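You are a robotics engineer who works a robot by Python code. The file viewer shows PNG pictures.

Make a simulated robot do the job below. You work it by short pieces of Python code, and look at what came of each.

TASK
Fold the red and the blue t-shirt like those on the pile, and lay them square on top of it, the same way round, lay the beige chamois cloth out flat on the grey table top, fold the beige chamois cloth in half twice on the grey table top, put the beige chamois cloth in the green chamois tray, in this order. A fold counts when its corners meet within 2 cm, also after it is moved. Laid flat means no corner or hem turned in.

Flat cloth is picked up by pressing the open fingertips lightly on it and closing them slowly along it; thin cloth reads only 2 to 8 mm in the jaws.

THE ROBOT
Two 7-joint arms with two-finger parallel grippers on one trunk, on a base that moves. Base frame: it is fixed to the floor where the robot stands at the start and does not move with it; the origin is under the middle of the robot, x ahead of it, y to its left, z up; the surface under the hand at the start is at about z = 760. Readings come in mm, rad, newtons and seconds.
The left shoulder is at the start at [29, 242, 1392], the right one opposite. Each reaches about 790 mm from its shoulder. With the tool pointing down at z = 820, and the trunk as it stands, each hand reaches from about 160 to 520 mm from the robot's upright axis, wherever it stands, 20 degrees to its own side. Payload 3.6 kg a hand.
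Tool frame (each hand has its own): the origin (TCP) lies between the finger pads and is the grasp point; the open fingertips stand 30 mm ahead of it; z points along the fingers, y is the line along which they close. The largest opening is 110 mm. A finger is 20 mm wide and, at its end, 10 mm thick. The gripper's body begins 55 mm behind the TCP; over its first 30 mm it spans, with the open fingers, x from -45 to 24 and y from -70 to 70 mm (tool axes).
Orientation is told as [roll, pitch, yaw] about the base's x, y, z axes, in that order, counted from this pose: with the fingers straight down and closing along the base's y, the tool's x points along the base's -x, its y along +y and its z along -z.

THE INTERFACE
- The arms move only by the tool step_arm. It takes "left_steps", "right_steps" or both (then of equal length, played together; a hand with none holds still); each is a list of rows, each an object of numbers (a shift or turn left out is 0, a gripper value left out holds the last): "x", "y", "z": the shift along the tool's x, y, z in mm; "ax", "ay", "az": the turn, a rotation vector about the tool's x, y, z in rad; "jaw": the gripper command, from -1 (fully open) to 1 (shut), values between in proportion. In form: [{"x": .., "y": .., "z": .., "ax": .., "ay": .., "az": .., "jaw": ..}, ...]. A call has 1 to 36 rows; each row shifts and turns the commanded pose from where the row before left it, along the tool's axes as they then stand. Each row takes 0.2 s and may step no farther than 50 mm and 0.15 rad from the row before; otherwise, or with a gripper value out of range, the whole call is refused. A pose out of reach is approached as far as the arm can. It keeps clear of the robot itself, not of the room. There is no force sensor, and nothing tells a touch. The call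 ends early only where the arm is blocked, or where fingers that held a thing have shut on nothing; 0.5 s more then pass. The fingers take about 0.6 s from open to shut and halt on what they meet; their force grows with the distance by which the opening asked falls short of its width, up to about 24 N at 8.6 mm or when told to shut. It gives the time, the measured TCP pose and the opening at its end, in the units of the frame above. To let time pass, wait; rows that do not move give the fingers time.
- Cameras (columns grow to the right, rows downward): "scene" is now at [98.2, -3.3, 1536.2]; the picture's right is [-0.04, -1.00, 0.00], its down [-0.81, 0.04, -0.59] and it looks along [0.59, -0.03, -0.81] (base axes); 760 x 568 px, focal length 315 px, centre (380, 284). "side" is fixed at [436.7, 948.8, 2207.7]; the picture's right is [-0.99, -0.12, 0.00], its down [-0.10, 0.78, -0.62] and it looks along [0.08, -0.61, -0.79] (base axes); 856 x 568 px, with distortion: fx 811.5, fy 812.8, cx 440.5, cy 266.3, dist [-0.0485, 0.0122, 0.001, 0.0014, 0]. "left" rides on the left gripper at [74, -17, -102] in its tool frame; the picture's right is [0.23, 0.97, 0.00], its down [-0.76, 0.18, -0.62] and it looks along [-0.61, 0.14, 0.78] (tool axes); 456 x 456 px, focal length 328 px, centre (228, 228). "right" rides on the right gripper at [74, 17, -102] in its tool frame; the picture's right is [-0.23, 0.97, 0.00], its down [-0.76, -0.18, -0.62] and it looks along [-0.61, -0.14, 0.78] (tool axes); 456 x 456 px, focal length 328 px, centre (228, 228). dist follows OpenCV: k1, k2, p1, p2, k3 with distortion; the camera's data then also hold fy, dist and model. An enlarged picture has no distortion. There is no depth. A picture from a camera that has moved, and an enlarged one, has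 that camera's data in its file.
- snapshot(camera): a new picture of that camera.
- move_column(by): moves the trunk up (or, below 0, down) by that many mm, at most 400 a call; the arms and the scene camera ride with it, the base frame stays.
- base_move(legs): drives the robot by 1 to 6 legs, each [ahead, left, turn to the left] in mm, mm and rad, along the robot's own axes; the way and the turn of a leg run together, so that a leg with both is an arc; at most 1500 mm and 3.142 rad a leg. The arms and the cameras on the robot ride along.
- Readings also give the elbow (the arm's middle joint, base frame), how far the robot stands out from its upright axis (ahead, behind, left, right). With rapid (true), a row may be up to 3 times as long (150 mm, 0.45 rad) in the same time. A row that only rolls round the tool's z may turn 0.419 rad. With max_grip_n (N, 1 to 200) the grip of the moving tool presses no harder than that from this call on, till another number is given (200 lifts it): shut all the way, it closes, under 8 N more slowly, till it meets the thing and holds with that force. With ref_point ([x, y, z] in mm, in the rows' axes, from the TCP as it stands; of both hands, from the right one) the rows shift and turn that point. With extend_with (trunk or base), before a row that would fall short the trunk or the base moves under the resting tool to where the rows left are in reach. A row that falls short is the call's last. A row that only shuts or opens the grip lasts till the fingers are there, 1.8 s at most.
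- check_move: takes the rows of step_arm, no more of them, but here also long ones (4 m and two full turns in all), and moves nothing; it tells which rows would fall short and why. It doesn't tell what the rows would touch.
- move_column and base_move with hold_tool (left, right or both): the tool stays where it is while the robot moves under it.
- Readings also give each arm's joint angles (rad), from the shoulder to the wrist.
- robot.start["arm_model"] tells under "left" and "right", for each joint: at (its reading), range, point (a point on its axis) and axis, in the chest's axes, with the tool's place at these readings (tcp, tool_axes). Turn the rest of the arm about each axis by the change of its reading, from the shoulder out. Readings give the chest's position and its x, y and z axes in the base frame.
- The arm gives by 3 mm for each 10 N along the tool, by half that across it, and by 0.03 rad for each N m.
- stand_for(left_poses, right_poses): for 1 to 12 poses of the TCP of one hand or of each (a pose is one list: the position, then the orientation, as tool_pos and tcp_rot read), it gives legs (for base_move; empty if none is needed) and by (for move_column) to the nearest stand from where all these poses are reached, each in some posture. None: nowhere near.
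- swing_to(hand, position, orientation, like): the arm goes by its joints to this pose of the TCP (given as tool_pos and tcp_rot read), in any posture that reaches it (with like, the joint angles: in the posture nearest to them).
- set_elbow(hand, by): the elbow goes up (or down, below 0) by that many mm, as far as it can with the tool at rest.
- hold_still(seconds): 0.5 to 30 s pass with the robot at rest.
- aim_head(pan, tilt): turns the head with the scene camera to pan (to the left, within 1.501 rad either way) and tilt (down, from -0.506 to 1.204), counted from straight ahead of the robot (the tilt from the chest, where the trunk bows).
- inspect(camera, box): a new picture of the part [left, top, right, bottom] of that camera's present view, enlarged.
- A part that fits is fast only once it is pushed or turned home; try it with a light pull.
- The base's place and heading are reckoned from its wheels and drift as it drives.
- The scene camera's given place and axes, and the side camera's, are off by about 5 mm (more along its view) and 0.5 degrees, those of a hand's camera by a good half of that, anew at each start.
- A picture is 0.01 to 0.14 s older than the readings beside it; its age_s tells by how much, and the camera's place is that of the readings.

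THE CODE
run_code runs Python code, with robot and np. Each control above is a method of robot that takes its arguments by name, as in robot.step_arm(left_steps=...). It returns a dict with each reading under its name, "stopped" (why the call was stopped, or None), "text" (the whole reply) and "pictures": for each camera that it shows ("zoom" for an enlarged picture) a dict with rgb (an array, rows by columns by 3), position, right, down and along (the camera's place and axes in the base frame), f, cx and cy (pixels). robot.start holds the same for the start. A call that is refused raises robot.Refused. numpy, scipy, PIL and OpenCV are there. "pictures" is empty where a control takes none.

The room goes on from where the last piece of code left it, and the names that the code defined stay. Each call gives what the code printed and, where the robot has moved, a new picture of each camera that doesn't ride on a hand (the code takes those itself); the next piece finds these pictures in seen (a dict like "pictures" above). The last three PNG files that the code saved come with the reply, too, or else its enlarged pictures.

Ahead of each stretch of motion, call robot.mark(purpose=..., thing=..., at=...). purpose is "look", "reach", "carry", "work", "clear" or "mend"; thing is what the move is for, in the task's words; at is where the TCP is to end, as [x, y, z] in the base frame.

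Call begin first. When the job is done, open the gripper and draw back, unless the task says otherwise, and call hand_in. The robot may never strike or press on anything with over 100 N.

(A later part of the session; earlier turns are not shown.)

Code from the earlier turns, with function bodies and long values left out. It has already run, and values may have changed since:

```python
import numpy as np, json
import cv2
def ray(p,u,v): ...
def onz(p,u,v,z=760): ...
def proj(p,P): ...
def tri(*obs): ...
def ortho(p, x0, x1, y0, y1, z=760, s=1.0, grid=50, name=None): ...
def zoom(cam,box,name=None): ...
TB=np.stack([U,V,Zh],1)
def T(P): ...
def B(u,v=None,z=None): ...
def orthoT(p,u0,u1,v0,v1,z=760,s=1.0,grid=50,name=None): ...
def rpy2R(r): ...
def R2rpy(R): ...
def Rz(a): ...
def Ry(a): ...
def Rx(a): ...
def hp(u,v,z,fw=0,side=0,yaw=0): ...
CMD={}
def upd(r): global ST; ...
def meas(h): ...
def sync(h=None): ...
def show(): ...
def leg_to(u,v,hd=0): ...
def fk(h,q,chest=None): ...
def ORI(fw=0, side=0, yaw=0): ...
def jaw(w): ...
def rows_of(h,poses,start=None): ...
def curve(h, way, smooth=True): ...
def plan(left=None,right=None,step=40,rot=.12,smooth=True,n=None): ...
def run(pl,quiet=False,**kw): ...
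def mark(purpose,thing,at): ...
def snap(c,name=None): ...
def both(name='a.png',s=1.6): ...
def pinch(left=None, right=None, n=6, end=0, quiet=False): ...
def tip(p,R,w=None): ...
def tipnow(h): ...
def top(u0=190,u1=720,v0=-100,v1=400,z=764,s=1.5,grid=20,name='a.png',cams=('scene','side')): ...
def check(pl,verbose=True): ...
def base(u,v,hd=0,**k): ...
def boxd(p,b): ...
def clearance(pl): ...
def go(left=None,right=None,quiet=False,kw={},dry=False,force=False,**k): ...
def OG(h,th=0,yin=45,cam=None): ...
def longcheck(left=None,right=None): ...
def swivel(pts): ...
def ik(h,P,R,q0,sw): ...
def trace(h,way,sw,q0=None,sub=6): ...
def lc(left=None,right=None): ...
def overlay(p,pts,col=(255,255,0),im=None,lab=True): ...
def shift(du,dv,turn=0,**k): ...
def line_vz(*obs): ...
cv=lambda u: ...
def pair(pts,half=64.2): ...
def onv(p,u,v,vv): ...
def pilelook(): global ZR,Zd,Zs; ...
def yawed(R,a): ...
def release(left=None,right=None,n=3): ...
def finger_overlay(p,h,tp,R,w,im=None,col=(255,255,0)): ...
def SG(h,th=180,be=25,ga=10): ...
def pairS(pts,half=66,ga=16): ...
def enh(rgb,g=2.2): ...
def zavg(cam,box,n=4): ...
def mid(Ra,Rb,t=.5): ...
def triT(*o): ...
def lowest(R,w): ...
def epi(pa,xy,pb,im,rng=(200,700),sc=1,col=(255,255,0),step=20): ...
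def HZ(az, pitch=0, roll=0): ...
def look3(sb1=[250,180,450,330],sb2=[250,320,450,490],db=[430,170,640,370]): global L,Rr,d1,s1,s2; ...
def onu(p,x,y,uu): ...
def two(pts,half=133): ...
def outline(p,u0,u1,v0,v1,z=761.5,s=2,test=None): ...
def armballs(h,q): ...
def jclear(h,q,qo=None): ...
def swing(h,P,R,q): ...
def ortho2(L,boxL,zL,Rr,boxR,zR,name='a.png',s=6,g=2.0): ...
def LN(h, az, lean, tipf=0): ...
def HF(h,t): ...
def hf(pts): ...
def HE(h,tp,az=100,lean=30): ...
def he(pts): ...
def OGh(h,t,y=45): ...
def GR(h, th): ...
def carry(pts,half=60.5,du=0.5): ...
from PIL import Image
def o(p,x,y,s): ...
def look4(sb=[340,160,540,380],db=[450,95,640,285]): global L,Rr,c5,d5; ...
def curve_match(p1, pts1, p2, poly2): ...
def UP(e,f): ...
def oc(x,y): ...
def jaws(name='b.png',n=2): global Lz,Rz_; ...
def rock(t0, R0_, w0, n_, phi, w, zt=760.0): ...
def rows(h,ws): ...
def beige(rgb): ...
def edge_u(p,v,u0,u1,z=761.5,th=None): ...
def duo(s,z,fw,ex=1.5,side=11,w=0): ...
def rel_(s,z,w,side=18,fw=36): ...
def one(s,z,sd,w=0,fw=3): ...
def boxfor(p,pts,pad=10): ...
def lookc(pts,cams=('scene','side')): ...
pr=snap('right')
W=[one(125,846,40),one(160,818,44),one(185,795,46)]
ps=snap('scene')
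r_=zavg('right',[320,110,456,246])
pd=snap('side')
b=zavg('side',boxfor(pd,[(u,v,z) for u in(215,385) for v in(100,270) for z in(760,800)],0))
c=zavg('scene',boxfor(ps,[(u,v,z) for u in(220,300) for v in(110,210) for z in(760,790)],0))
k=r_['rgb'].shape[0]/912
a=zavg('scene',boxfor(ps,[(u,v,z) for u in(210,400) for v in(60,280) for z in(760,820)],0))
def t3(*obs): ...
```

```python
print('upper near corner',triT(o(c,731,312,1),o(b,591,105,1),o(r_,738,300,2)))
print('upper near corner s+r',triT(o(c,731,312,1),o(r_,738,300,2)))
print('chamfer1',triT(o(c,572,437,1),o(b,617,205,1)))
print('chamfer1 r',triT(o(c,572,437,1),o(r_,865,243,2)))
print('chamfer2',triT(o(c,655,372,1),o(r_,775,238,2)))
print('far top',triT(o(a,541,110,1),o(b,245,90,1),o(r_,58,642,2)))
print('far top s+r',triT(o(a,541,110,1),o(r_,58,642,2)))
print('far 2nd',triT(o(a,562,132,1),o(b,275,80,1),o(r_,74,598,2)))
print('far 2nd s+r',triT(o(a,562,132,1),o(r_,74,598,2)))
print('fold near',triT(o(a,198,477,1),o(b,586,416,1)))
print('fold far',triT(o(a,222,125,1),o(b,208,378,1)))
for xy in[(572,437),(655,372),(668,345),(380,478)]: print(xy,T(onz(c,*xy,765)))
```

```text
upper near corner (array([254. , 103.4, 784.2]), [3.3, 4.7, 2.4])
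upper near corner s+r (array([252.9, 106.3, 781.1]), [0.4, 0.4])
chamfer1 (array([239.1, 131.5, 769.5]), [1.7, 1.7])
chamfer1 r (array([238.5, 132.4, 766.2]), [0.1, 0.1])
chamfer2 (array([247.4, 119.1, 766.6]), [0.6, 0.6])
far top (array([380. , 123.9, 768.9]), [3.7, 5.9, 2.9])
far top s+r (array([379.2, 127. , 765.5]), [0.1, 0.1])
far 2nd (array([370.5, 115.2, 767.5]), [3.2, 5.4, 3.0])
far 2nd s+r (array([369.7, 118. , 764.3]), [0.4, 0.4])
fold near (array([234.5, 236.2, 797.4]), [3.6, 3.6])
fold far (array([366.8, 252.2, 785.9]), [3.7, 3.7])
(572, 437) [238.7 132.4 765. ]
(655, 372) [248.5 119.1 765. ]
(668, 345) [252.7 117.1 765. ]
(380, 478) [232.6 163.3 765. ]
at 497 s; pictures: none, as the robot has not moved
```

```python
a0=zoom('scene',boxfor(ps,[(u,v,z) for u in(230,400) for v in(40,190) for z in(760,880)],0))
print('lower near corner',triT(o(a0,420,533,1),o(pr,888,282,2)), T(onz(a0,420,533,762)))
print('upper near corner',triT(o(a0,538,495,1),o(pr,810,243,2)))
print('far top',triT(o(a0,450,192,1),o(pr,632,385,2)),'2nd',triT(o(a0,472,209,1),o(pr,632,385,2)))
for z in(840,850,860,870,880): print(z,T(onz(a0,275,440,z)))
r2=zavg('right',[325,165,385,225],6);r3=zavg('right',[396,120,456,180],6)
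Image.fromarray(np.hstack([cv2.resize(enh(q['rgb'],2.0),(800,800),interpolation=cv2.INTER_CUBIC) for q in(r2,r3)])).save('a.png')
print(T(np.array(r2['position'])))
```

```text
lower near corner (array([238. , 105.8, 775. ]), [0.4, 0.4]) [241.6 106.1 762. ]
upper near corner (array([253.1,  61.3, 765.2]), [0.9, 0.9])
far top (array([376.9,  95.5, 760.4]), [2.1, 2.1]) 2nd (array([368.8,  85.4, 766.8]), [0.4, 0.4])
840 [251.1 154.4 840. ]
850 [248.1 153.3 850. ]
860 [245.  152.1 860. ]
870 [241.9 151.  870. ]
880 [238.9 149.8 880. ]
[ 203.2 -215.2  981.5]
at 497 s; pictures: a.png
```

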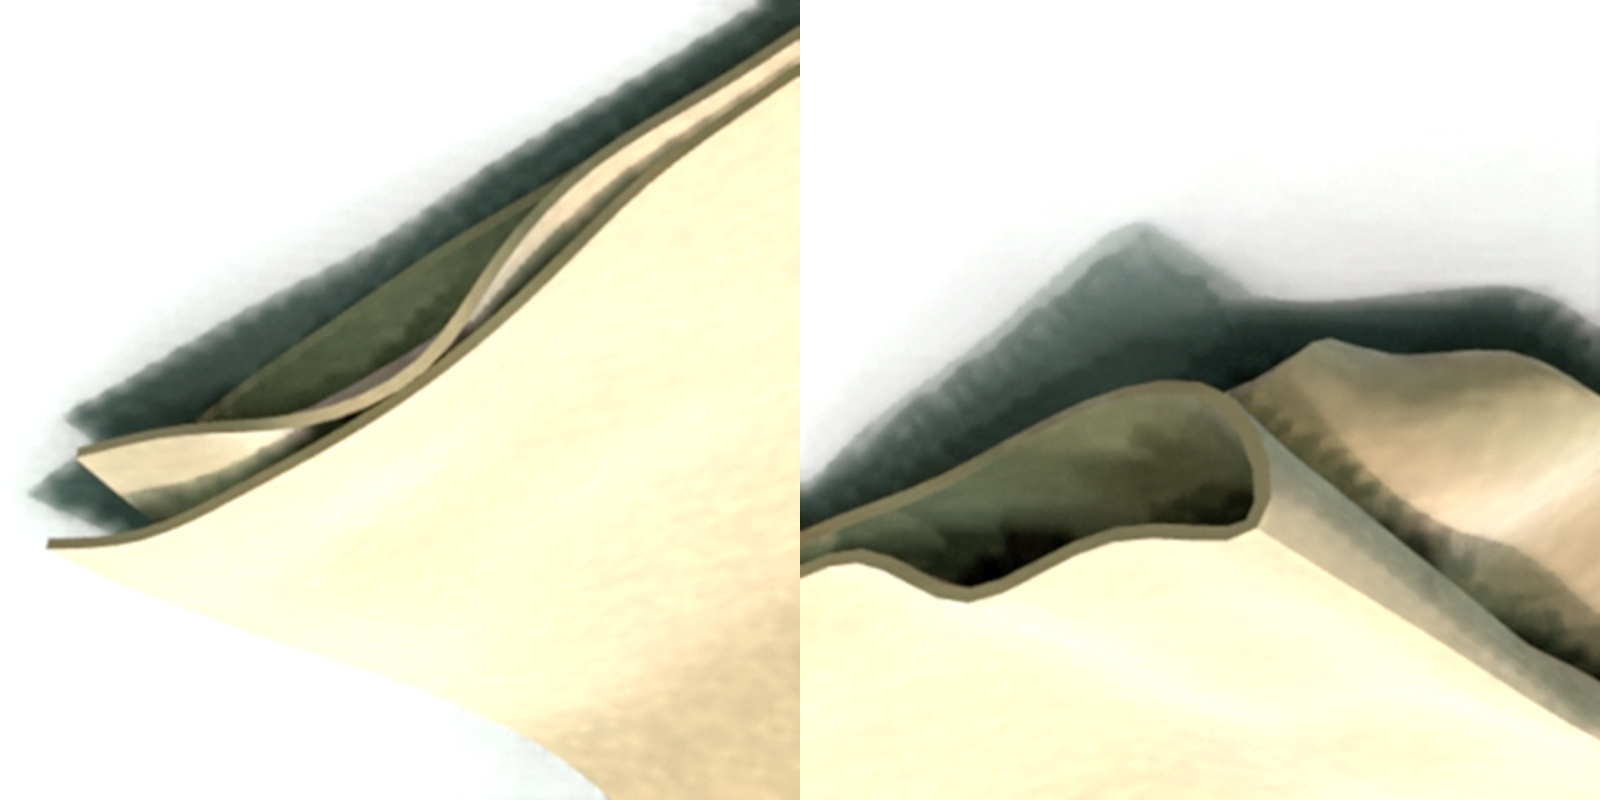

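```python
def two(u,v,z,sd,w=0,fw=3,yw=0): return tip((u,v,z),yawed(ORI(fw,-sd,0),yw),w)
print(tipnow('left'))
Wp=[two(305,330,890,30,yw=3),two(312,470,915,5),two(315,555,900,-10),two(315,550,830,-25),two(315,500,800,-35),two(315,400,790,-40),two(315,335,770,-42)]
def longcheck(h,W):
    t=robot.check_move(**{h+'_steps':rows_of(h,rows(h,W))})['text'];print(t)
longcheck('left',Wp)
print(clearance({'left':rows('left',Wp)}))
am=robot.start['arm_model']['left']
print({k:(v if k!='joints' else [j['range'] for j in v]) for k,v in am.items()} if isinstance(am,dict) else am)
```

```text
[297.7 243.4 795. ]
every row is in reach
{'left': {'shelf': 172, 'table': 18, 'wall': 422}}
{'at': [2.18602, 0.6449, -1.76592, 1.49365, 2.81818, -2.22058, 1.64794], 'range': [[-1.15192, 2.96706], [-0.40143, 2.56563], [-2.56563, 2.56563], [0.03491, 2.51327], [-2.86234, 2.86234], [-2.86234, 2.86234], [-3.00197, 3.00197]], 'point': [[19.4, 173.6, 0.3], [19.4, 241.7, 0.3], [80.5, 297.9, 43.5], [240.3, 406.3, 149.6], [317.1, 357.8, 182.6], [442.8, 213.8, 225.2], [444.0, 213.8, 170.2]], 'axis': [[0.0, -1.0, 0.0], [-0.5775, 0.0, 0.8164], [-0.6524, -0.6011, -0.4616], [0.4715, 0.155, -0.8682], [-0.6419, 0.7353, -0.2173], [-0.8746, 0.059, 0.4813], [-0.0217, -0.0002, 0.9998]], 'slides': [False, False, False, False, False, False, False], 'tcp': [446.9, 213.8, 35.2], 'tool_axes': [[-0.9997, -0.0088, -0.0217], [-0.0088, 1.0, 0.0], [0.0217, 0.0002, -0.9998]]}
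at 497 s; pictures: scene, side
```

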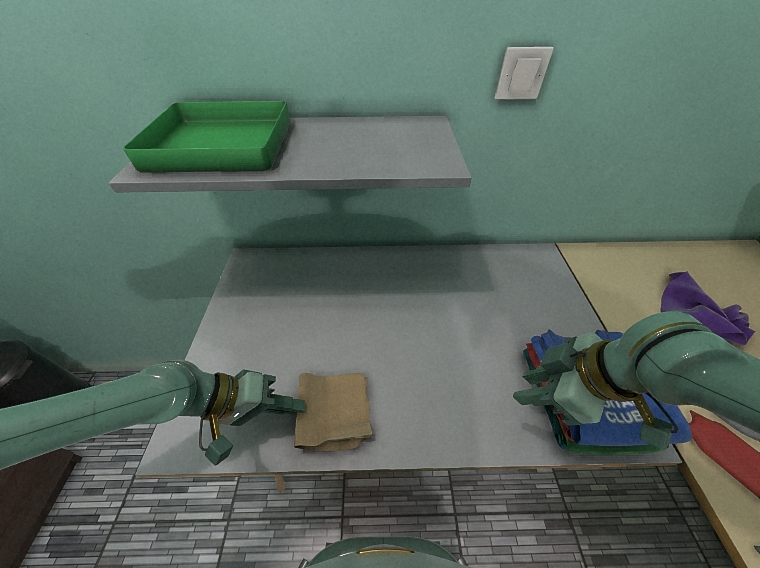

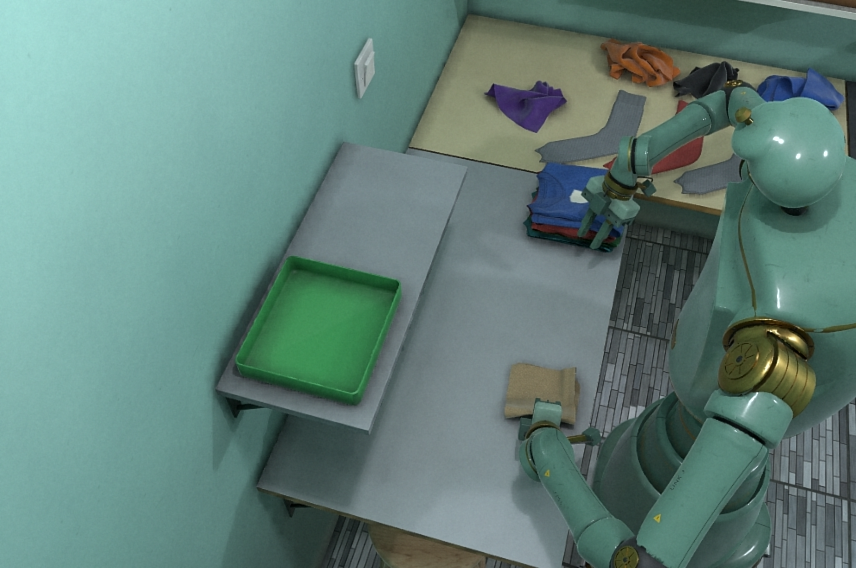

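```python
mark('mend','beige chamois cloth',(315,550,860))
go(left=[two(300,270,840,42,yw=5),two(304,310,885,36,yw=3),two(308,345,897,30,yw=2)],step=18)
ps=snap('scene')
pts=[(u,v,z) for u in(220,400) for v in(230,400) for z in(760,910)]
a=zavg('scene',boxfor(ps,pts,0));Image.fromarray(enh(a['rgb'],1.4)).save('a.png')
b=zavg('side',boxfor(pd,pts,0));Image.fromarray(enh(b['rgb'],1.4)).save('b.png')
l_=snap('left');r_=snap('right')
Image.fromarray(cv2.resize(np.hstack([enh(l_['rgb'],1.2),enh(r_['rgb'],1.4)]),None,fx=1.6,fy=1.6)).save('c.png')
```

```text
left tcp [305.1 359.2 921.5] cmd [305.9 359.9 922.9] open 3.5 elbow [  79.7  632.2 1171. ] q [0.956, 1.347, -1.274, 2.126, 1.885, -1.054, 0.955]
right tcp [ 282.9 -139.9  916.3] cmd [ 282.2 -139.   917.6] open 30.1 elbow [  54.4 -423.6 1087.1] q [0.295, 1.129, -0.604, 2.396, 1.372, -1.466, 0.487]
t 499.1 stopped None base [-60.3  90.4] -0.4 chest [ -17.1   92.6 1230.5]
at 501 s; pictures: scene, side, a.png, b.png, c.png
```

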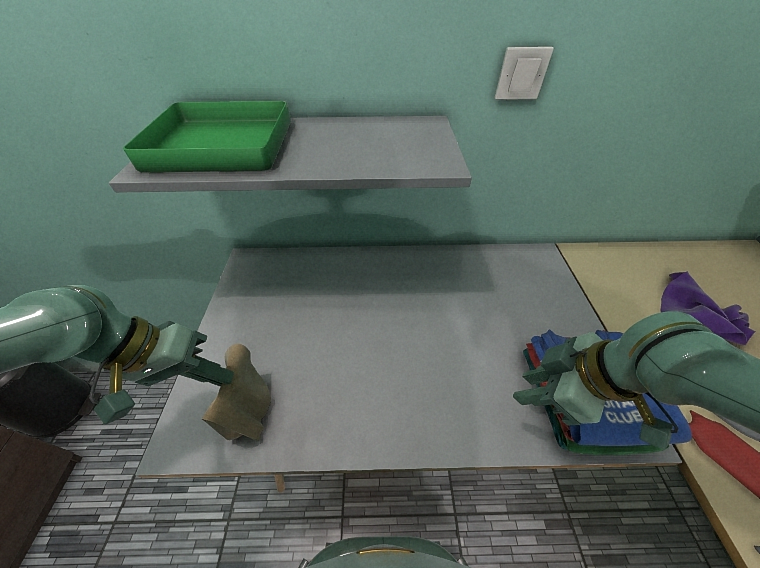

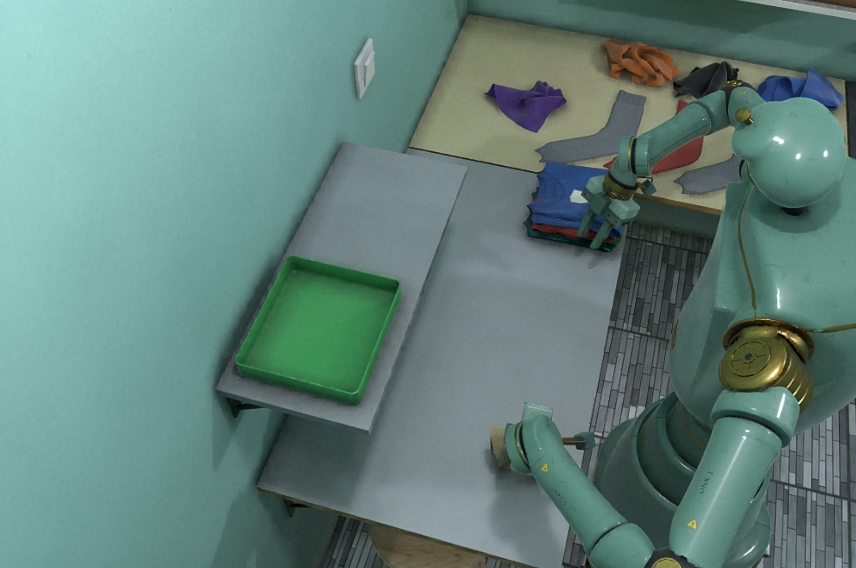

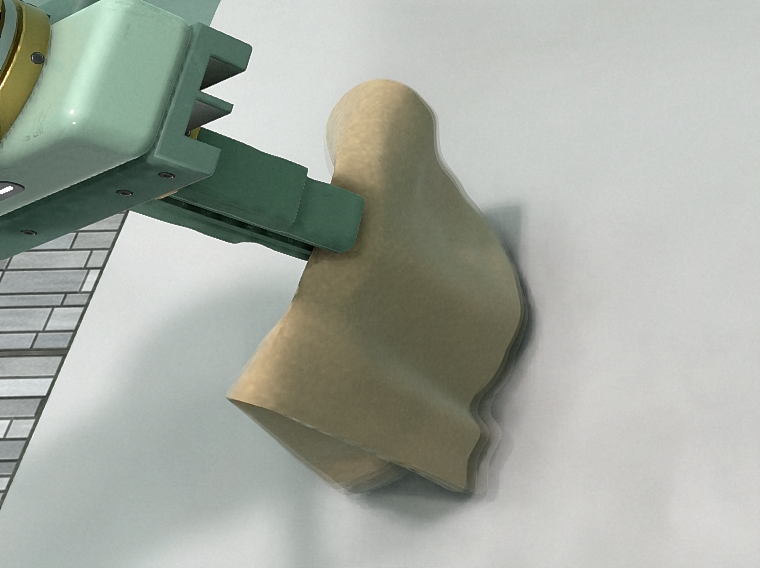

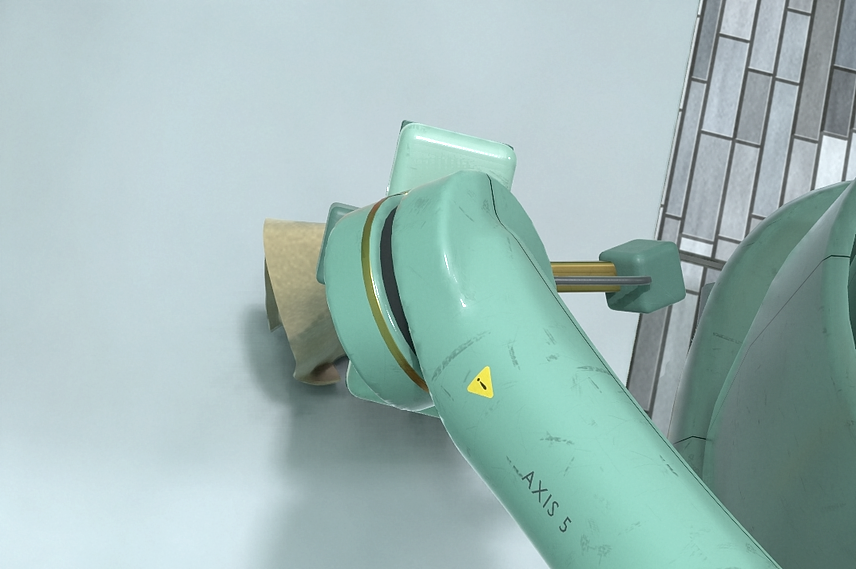

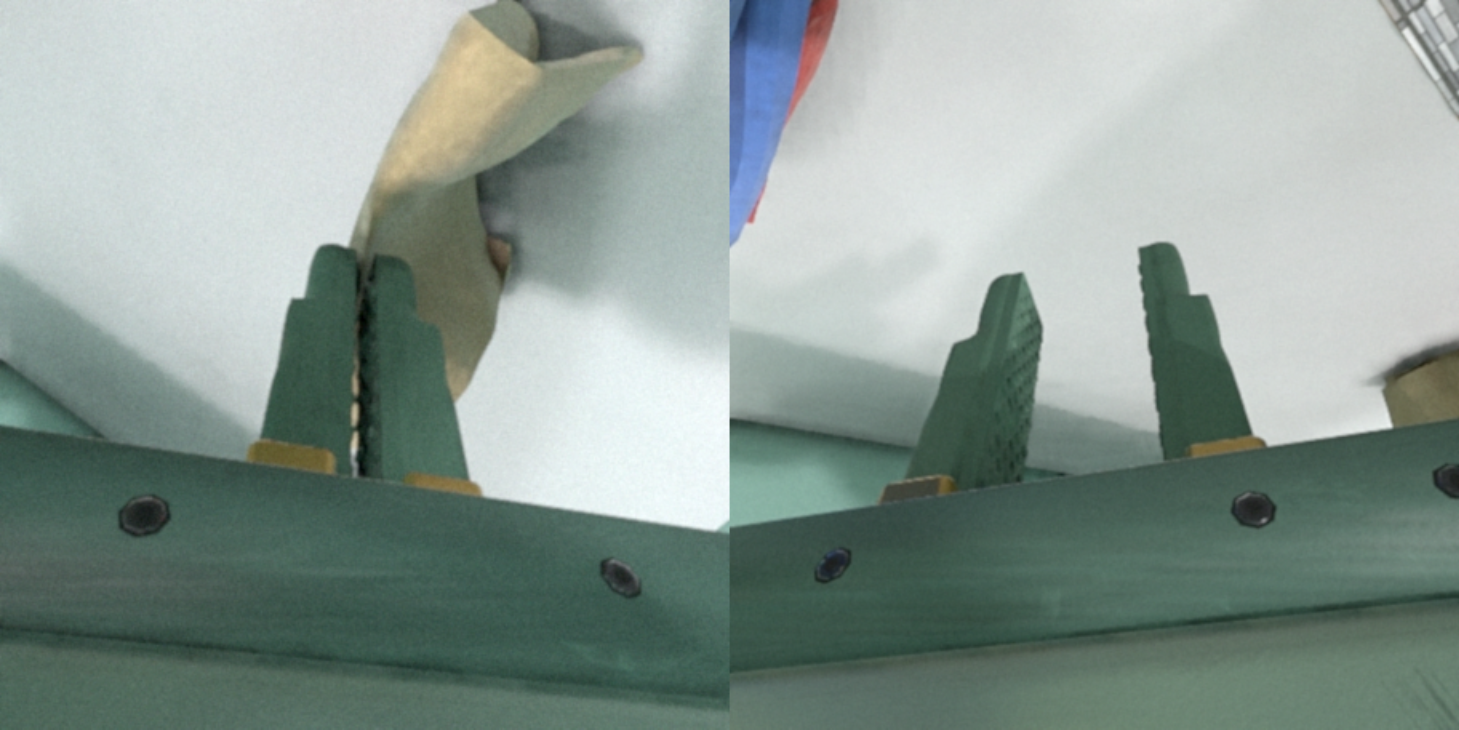

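```python
go(left=[two(312,420,912,14),two(316,510,908,-2),two(318,556,885,-14),two(318,560,845,-24)],step=[22,26,18,14])
ps=snap('scene')
pts=[(u,v,z) for u in(220,410) for v in(470,640) for z in(690,880)]
import time;time.sleep(1.0)
a=zavg('scene',boxfor(ps,pts,0),2);Image.fromarray(enh(a['rgb'],1.4)).save('a.png')
try:
    b=zavg('side',boxfor(pd,pts,0),2);Image.fromarray(enh(b['rgb'],1.4)).save('b.png')
except Exception as e: print(e)
l_=snap('left')
Image.fromarray(cv2.resize(enh(l_['rgb'],1.2),None,fx=2,fy=2)).save('c.png')
```

```text
left tcp [316.3 547.3 870.3] cmd [316.4 547.8 872.4] open 3.1 elbow [  92.9  627.  1161.9] q [1.018, 1.297, -1.429, 1.974, 1.382, -1.738, 1.347]
right tcp [ 282.9 -139.8  916.3] cmd [ 282.2 -139.   917.6] open 30.1 elbow [  54.4 -423.6 1087.1] q [0.297, 1.129, -0.602, 2.398, 1.374, -1.468, 0.489]
t 503.9 stopped None base [-60.3  90.4] -0.4 chest [ -16.9   92.6 1230. ]
at 505 s; pictures: scene, side, a.png, b.png, c.png
```

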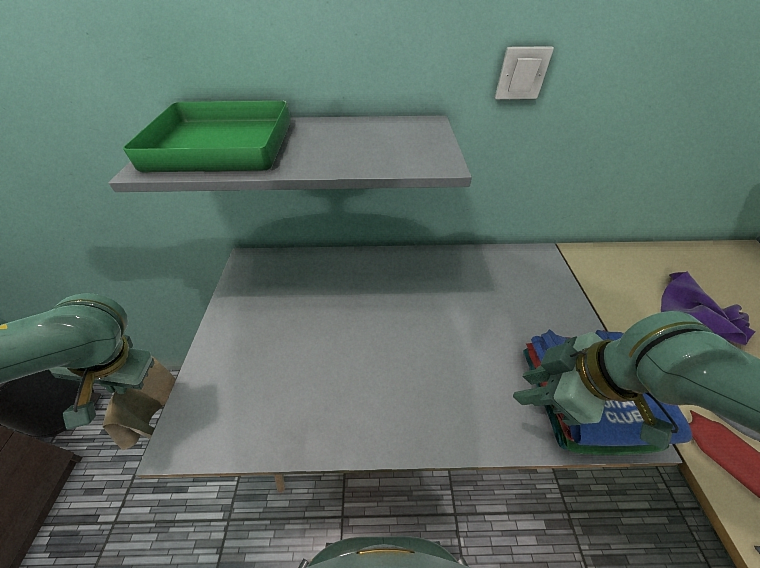

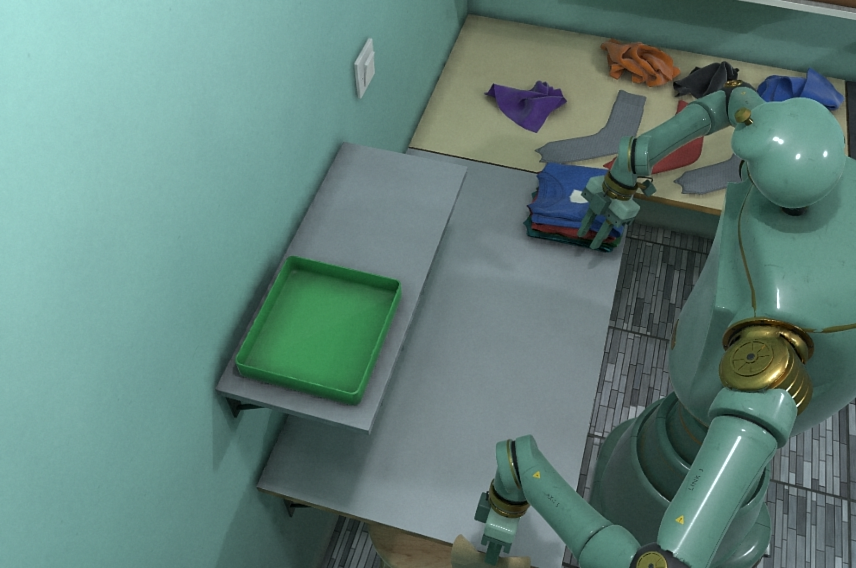

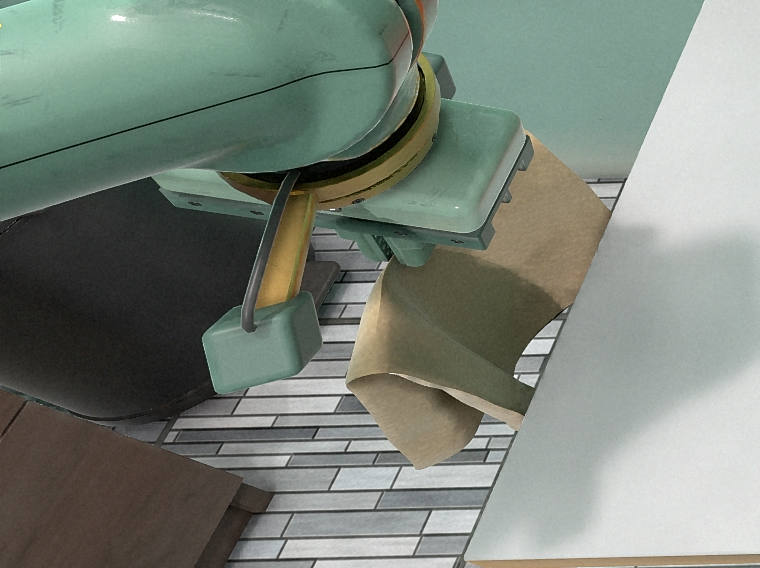

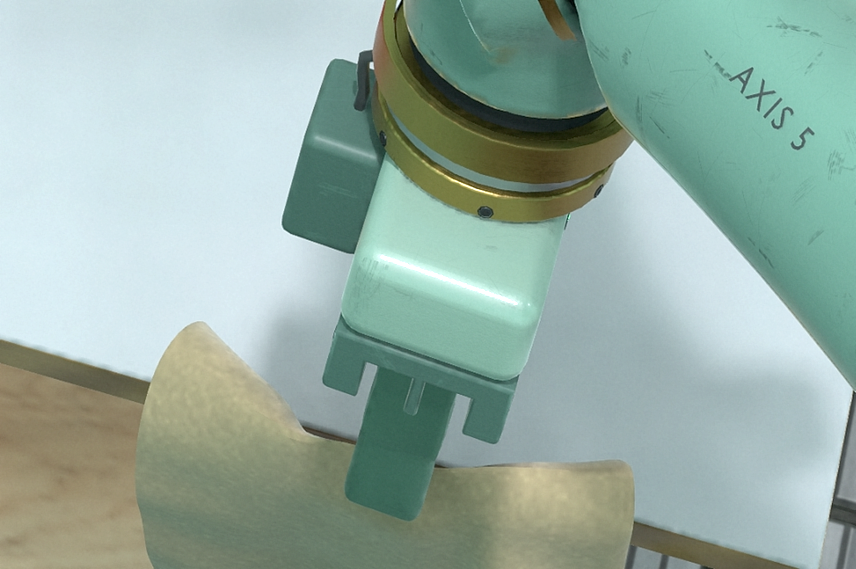

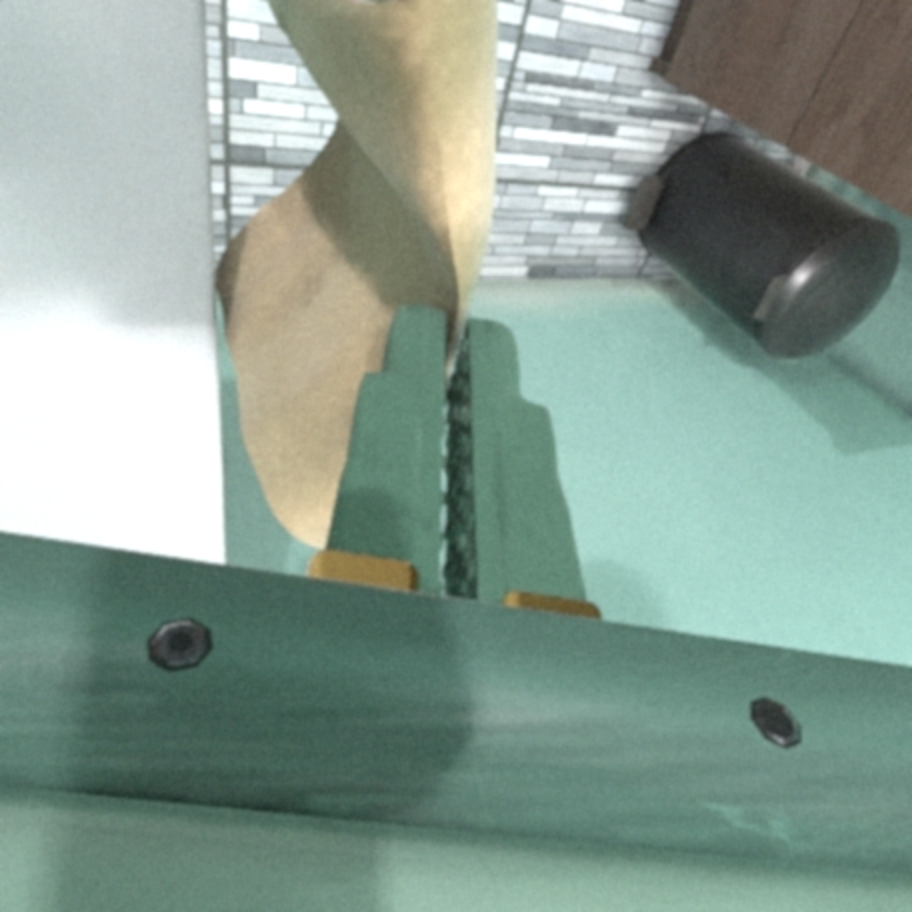

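```python
mark('work','beige chamois cloth',(318,350,795))
go(left=[two(318,535,815,-32),two(318,490,797,-40),two(318,420,790,-43)],step=14)
ps=snap('scene')
pts=[(u,v,z) for u in(220,410) for v in(390,570) for z in(740,810)]
a=zavg('scene',boxfor(ps,pts,0),1);Image.fromarray(enh(a['rgb'],1.4)).save('a.png')
try:
    b=zavg('side',boxfor(pd,pts,0),1);Image.fromarray(enh(b['rgb'],1.4)).save('b.png')
except Exception as e: print(e)
l_=snap('left')
Image.fromarray(cv2.resize(enh(l_['rgb'],1.2),None,fx=2,fy=2)).save('c.png')
```

```text
left tcp [316.6 398.7 810.9] cmd [316.4 399.6 811.9] open 3.1 elbow [ 198.8  513.7 1063. ] q [0.991, 0.703, -1.635, 1.81, 1.597, -2.492, 2.197]
right tcp [ 283.1 -140.2  916.2] cmd [ 282.2 -139.   917.6] open 30.1 elbow [  54.4 -423.6 1087.1] q [0.297, 1.129, -0.604, 2.398, 1.374, -1.468, 0.489]
t 507.6 stopped None base [-60.3  90.4] -0.4 chest [ -16.8   92.2 1230. ]
at 508 s; pictures: scene, side, a.png, b.png, c.png
```

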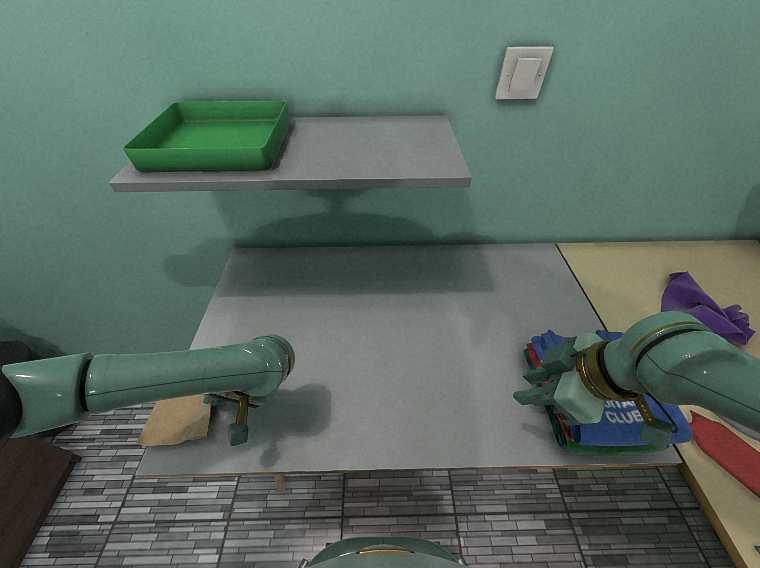

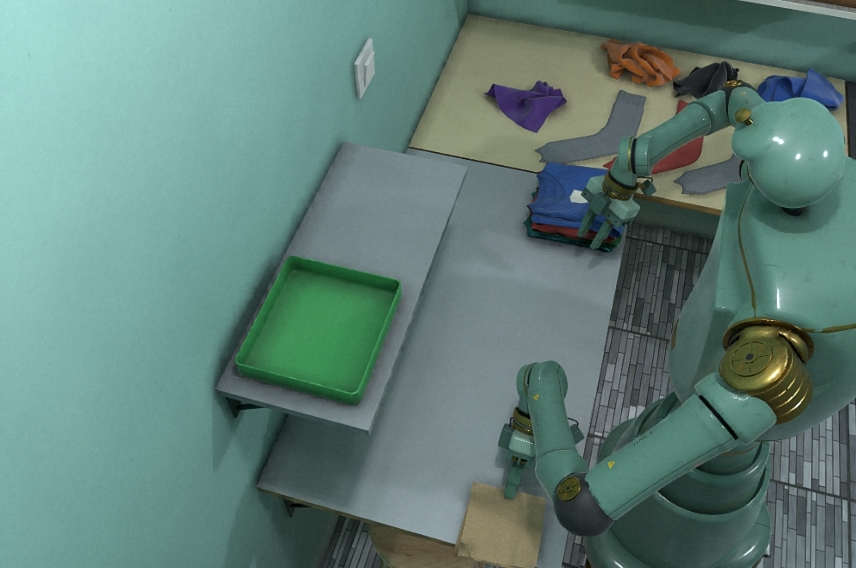

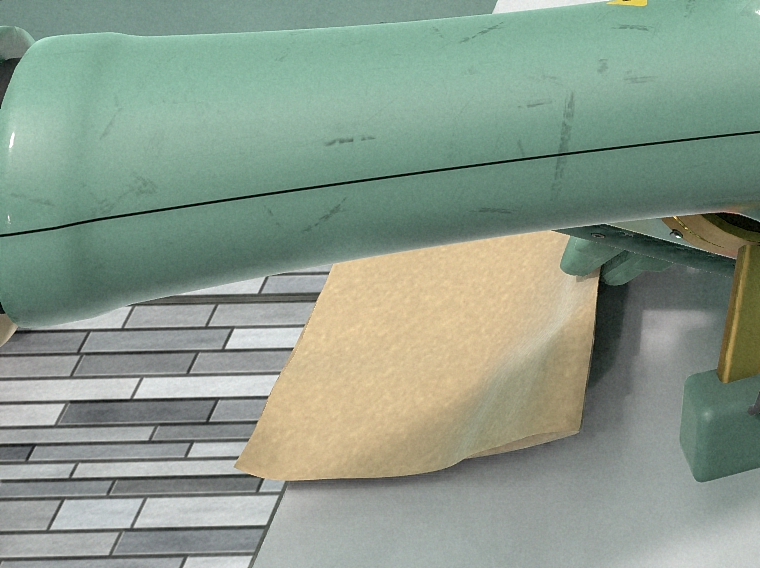

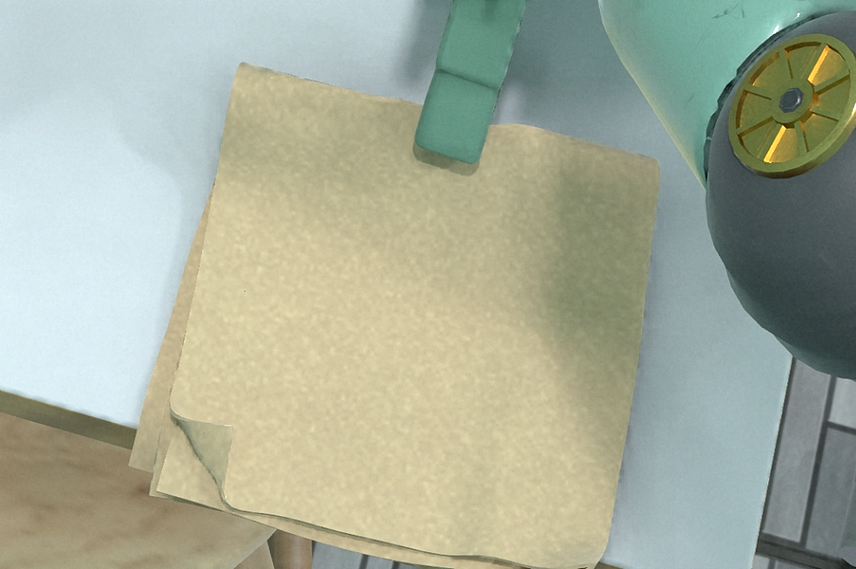

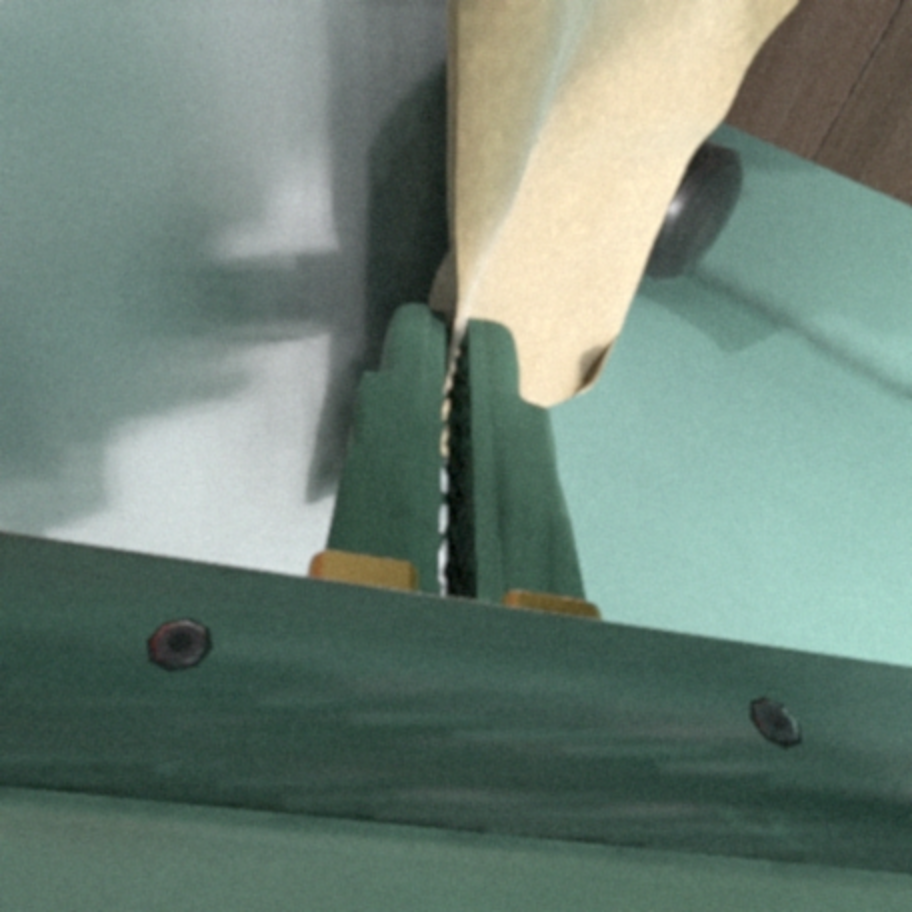

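```python
mark('work','beige chamois cloth',(318,315,792))
go(left=[two(318,370,784,-42),two(318,335,770,-42)],step=[14,10])
ps=snap('scene')
pts=[(u,v,z) for u in(220,410) for v in(310,490) for z in(760,790)]
a=zavg('scene',boxfor(ps,pts,0),1);Image.fromarray(enh(a['rgb'],1.4)).save('a.png')
b=zavg('side',boxfor(pd,pts,0),1);Image.fromarray(enh(b['rgb'],1.4)).save('b.png')
l_=snap('left')
Image.fromarray(cv2.resize(enh(l_['rgb'],1.2),None,fx=2,fy=2)).save('c.png')
```

```text
left tcp [316.5 314.1 791.2] cmd [316.4 315.  792.3] open 3.1 elbow [ 236.3  442.6 1049.8] q [1.051, 0.443, -1.758, 1.66, 1.717, -2.491, 2.347]
right tcp [ 283.1 -140.1  916.2] cmd [ 282.2 -139.   917.6] open 30.1 elbow [  54.4 -423.6 1087.1] q [0.297, 1.129, -0.604, 2.398, 1.374, -1.468, 0.487]
t 509.8 stopped None base [-60.3  90.4] -0.4 chest [ -16.9   92.4 1230.1]
at 510 s; pictures: scene, side, a.png, b.png, c.png
```

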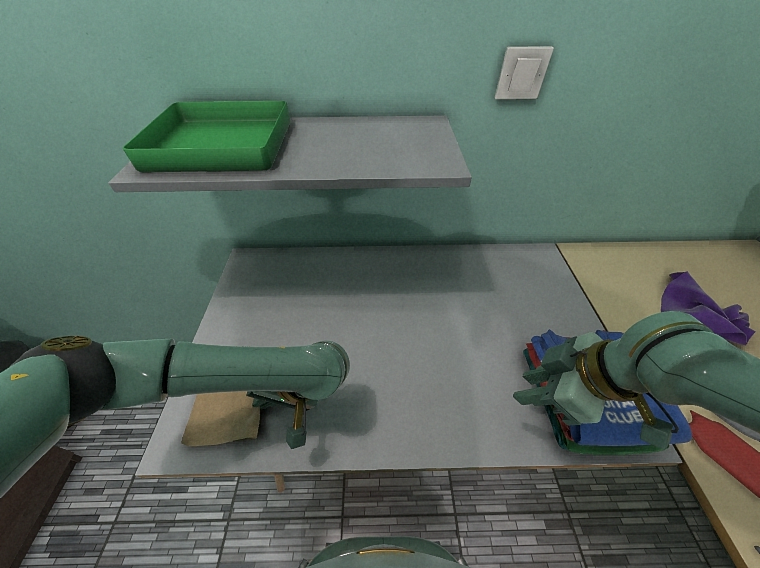

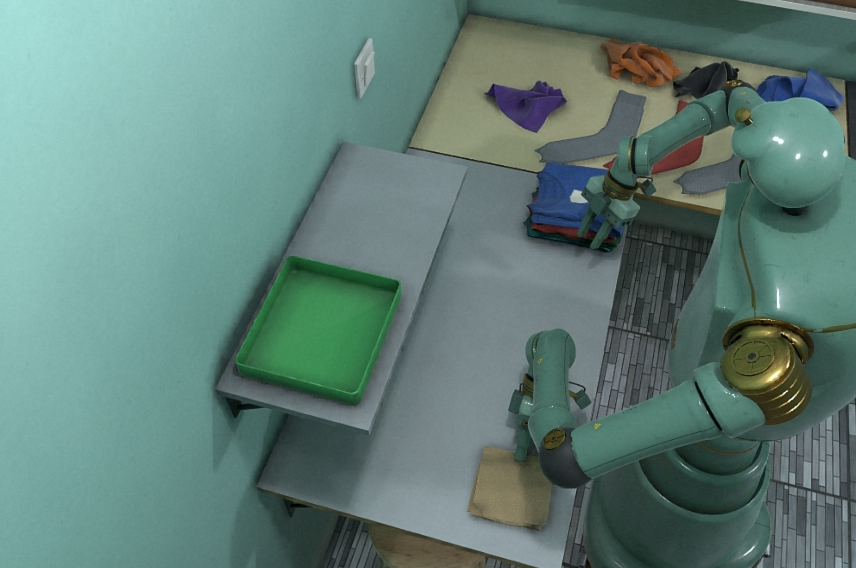

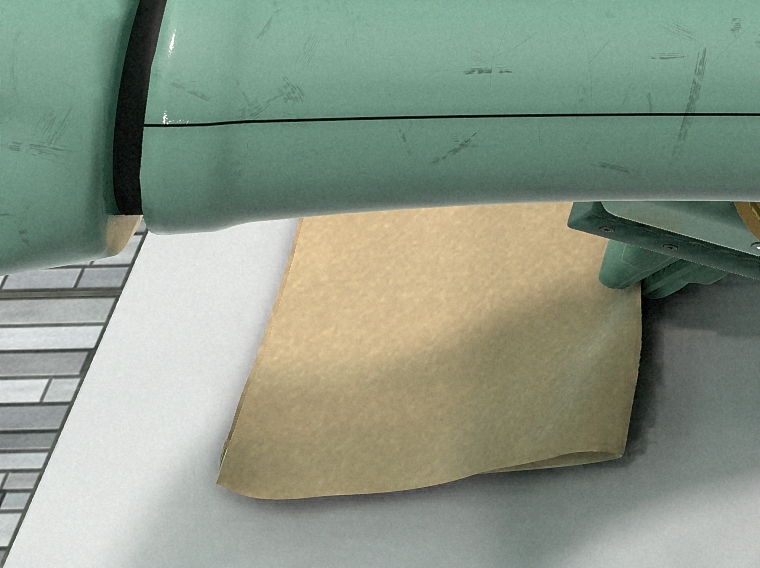

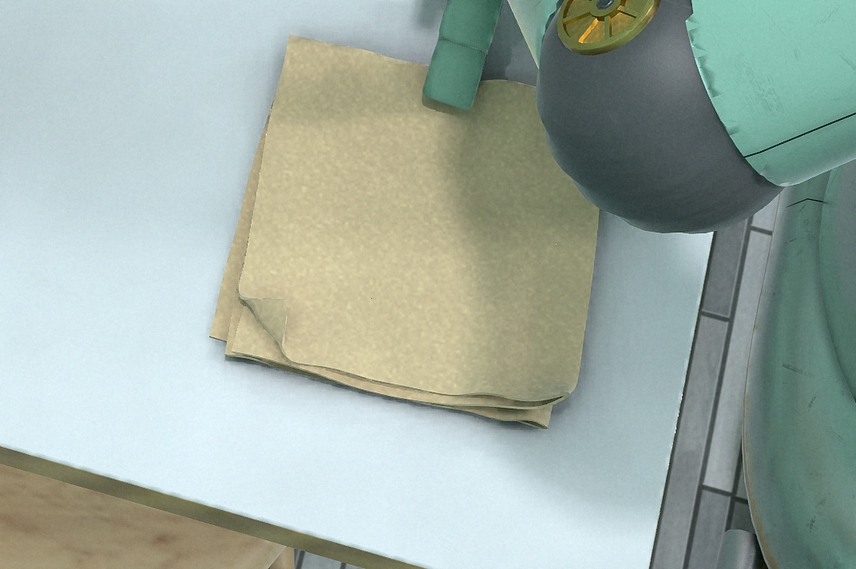

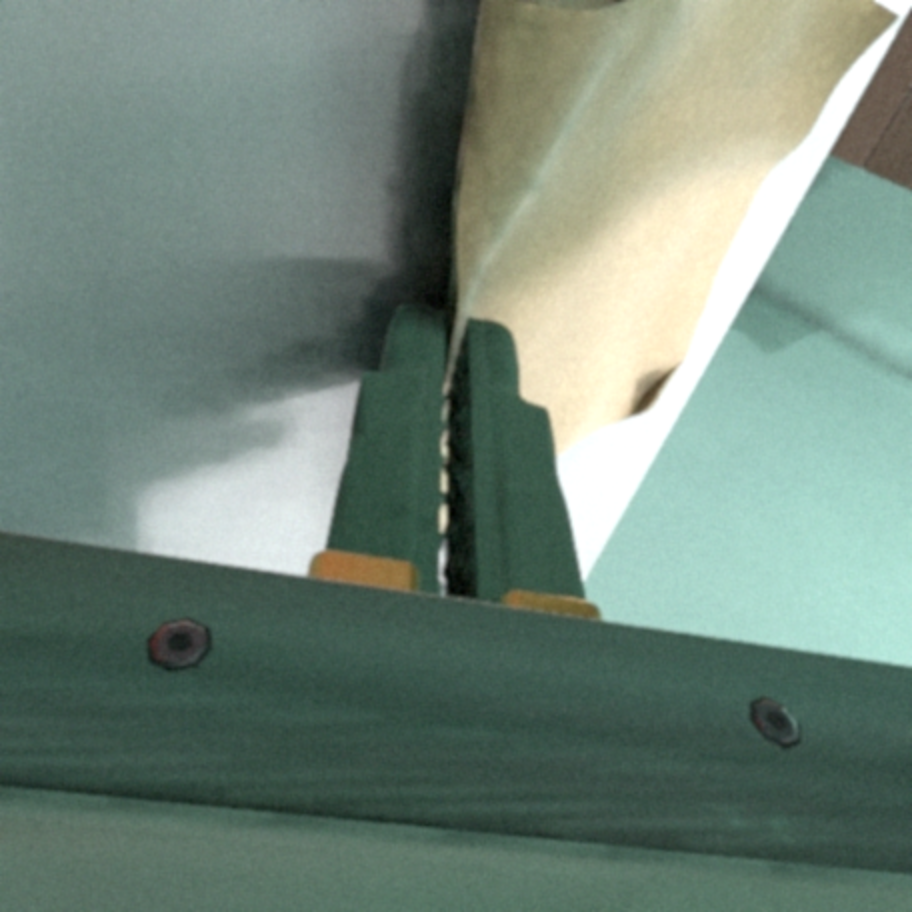

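```python
mark('clear','beige chamois cloth',(325,350,880))
R=CMD['left'][1];t0=tipnow('left');yv=R[:,1]@TB
t1=t0+yv*5.5
run({'left':rows('left',[tip(t0+yv*2.5,R,8),tip(t1,R,14),tip(t1,R,14)])},True)
go(left=[tip(t1+[0,-22,9],R,14),tip((318,305,815),ORI(5,34,0),14),tip((330,360,845),ORI(12,18,0),4)],step=[10,20,26])
time.sleep(1.0)
ps=snap('scene')
a=zavg('scene',boxfor(ps,pts,0),2);Image.fromarray(enh(a['rgb'],1.4)).save('a.png')
b=zavg('side',boxfor(pd,pts,0),2);Image.fromarray(enh(b['rgb'],1.4)).save('b.png')
l_=snap('left')
Image.fromarray(cv2.resize(enh(l_['rgb'],1.2),None,fx=2,fy=2)).save('c.png')
```

```text
left tcp [323.7 350.5 871.9] cmd [323.8 350.9 872.9] open 4.5 elbow [ 181.9  559.7 1104.9] q [1.077, 0.894, -1.527, 2.159, 1.414, -2.053, 1.957]
right tcp [ 282.8 -140.1  916.2] cmd [ 282.2 -139.   917.6] open 30.1 elbow [  54.6 -424.6 1087.2] q [0.297, 1.129, -0.602, 2.398, 1.374, -1.466, 0.487]
t 512.4 stopped None base [-60.3  90.4] -0.4 chest [ -16.7   92.5 1229.9]
at 512 s; pictures: scene, side, a.png, b.png, c.png
```

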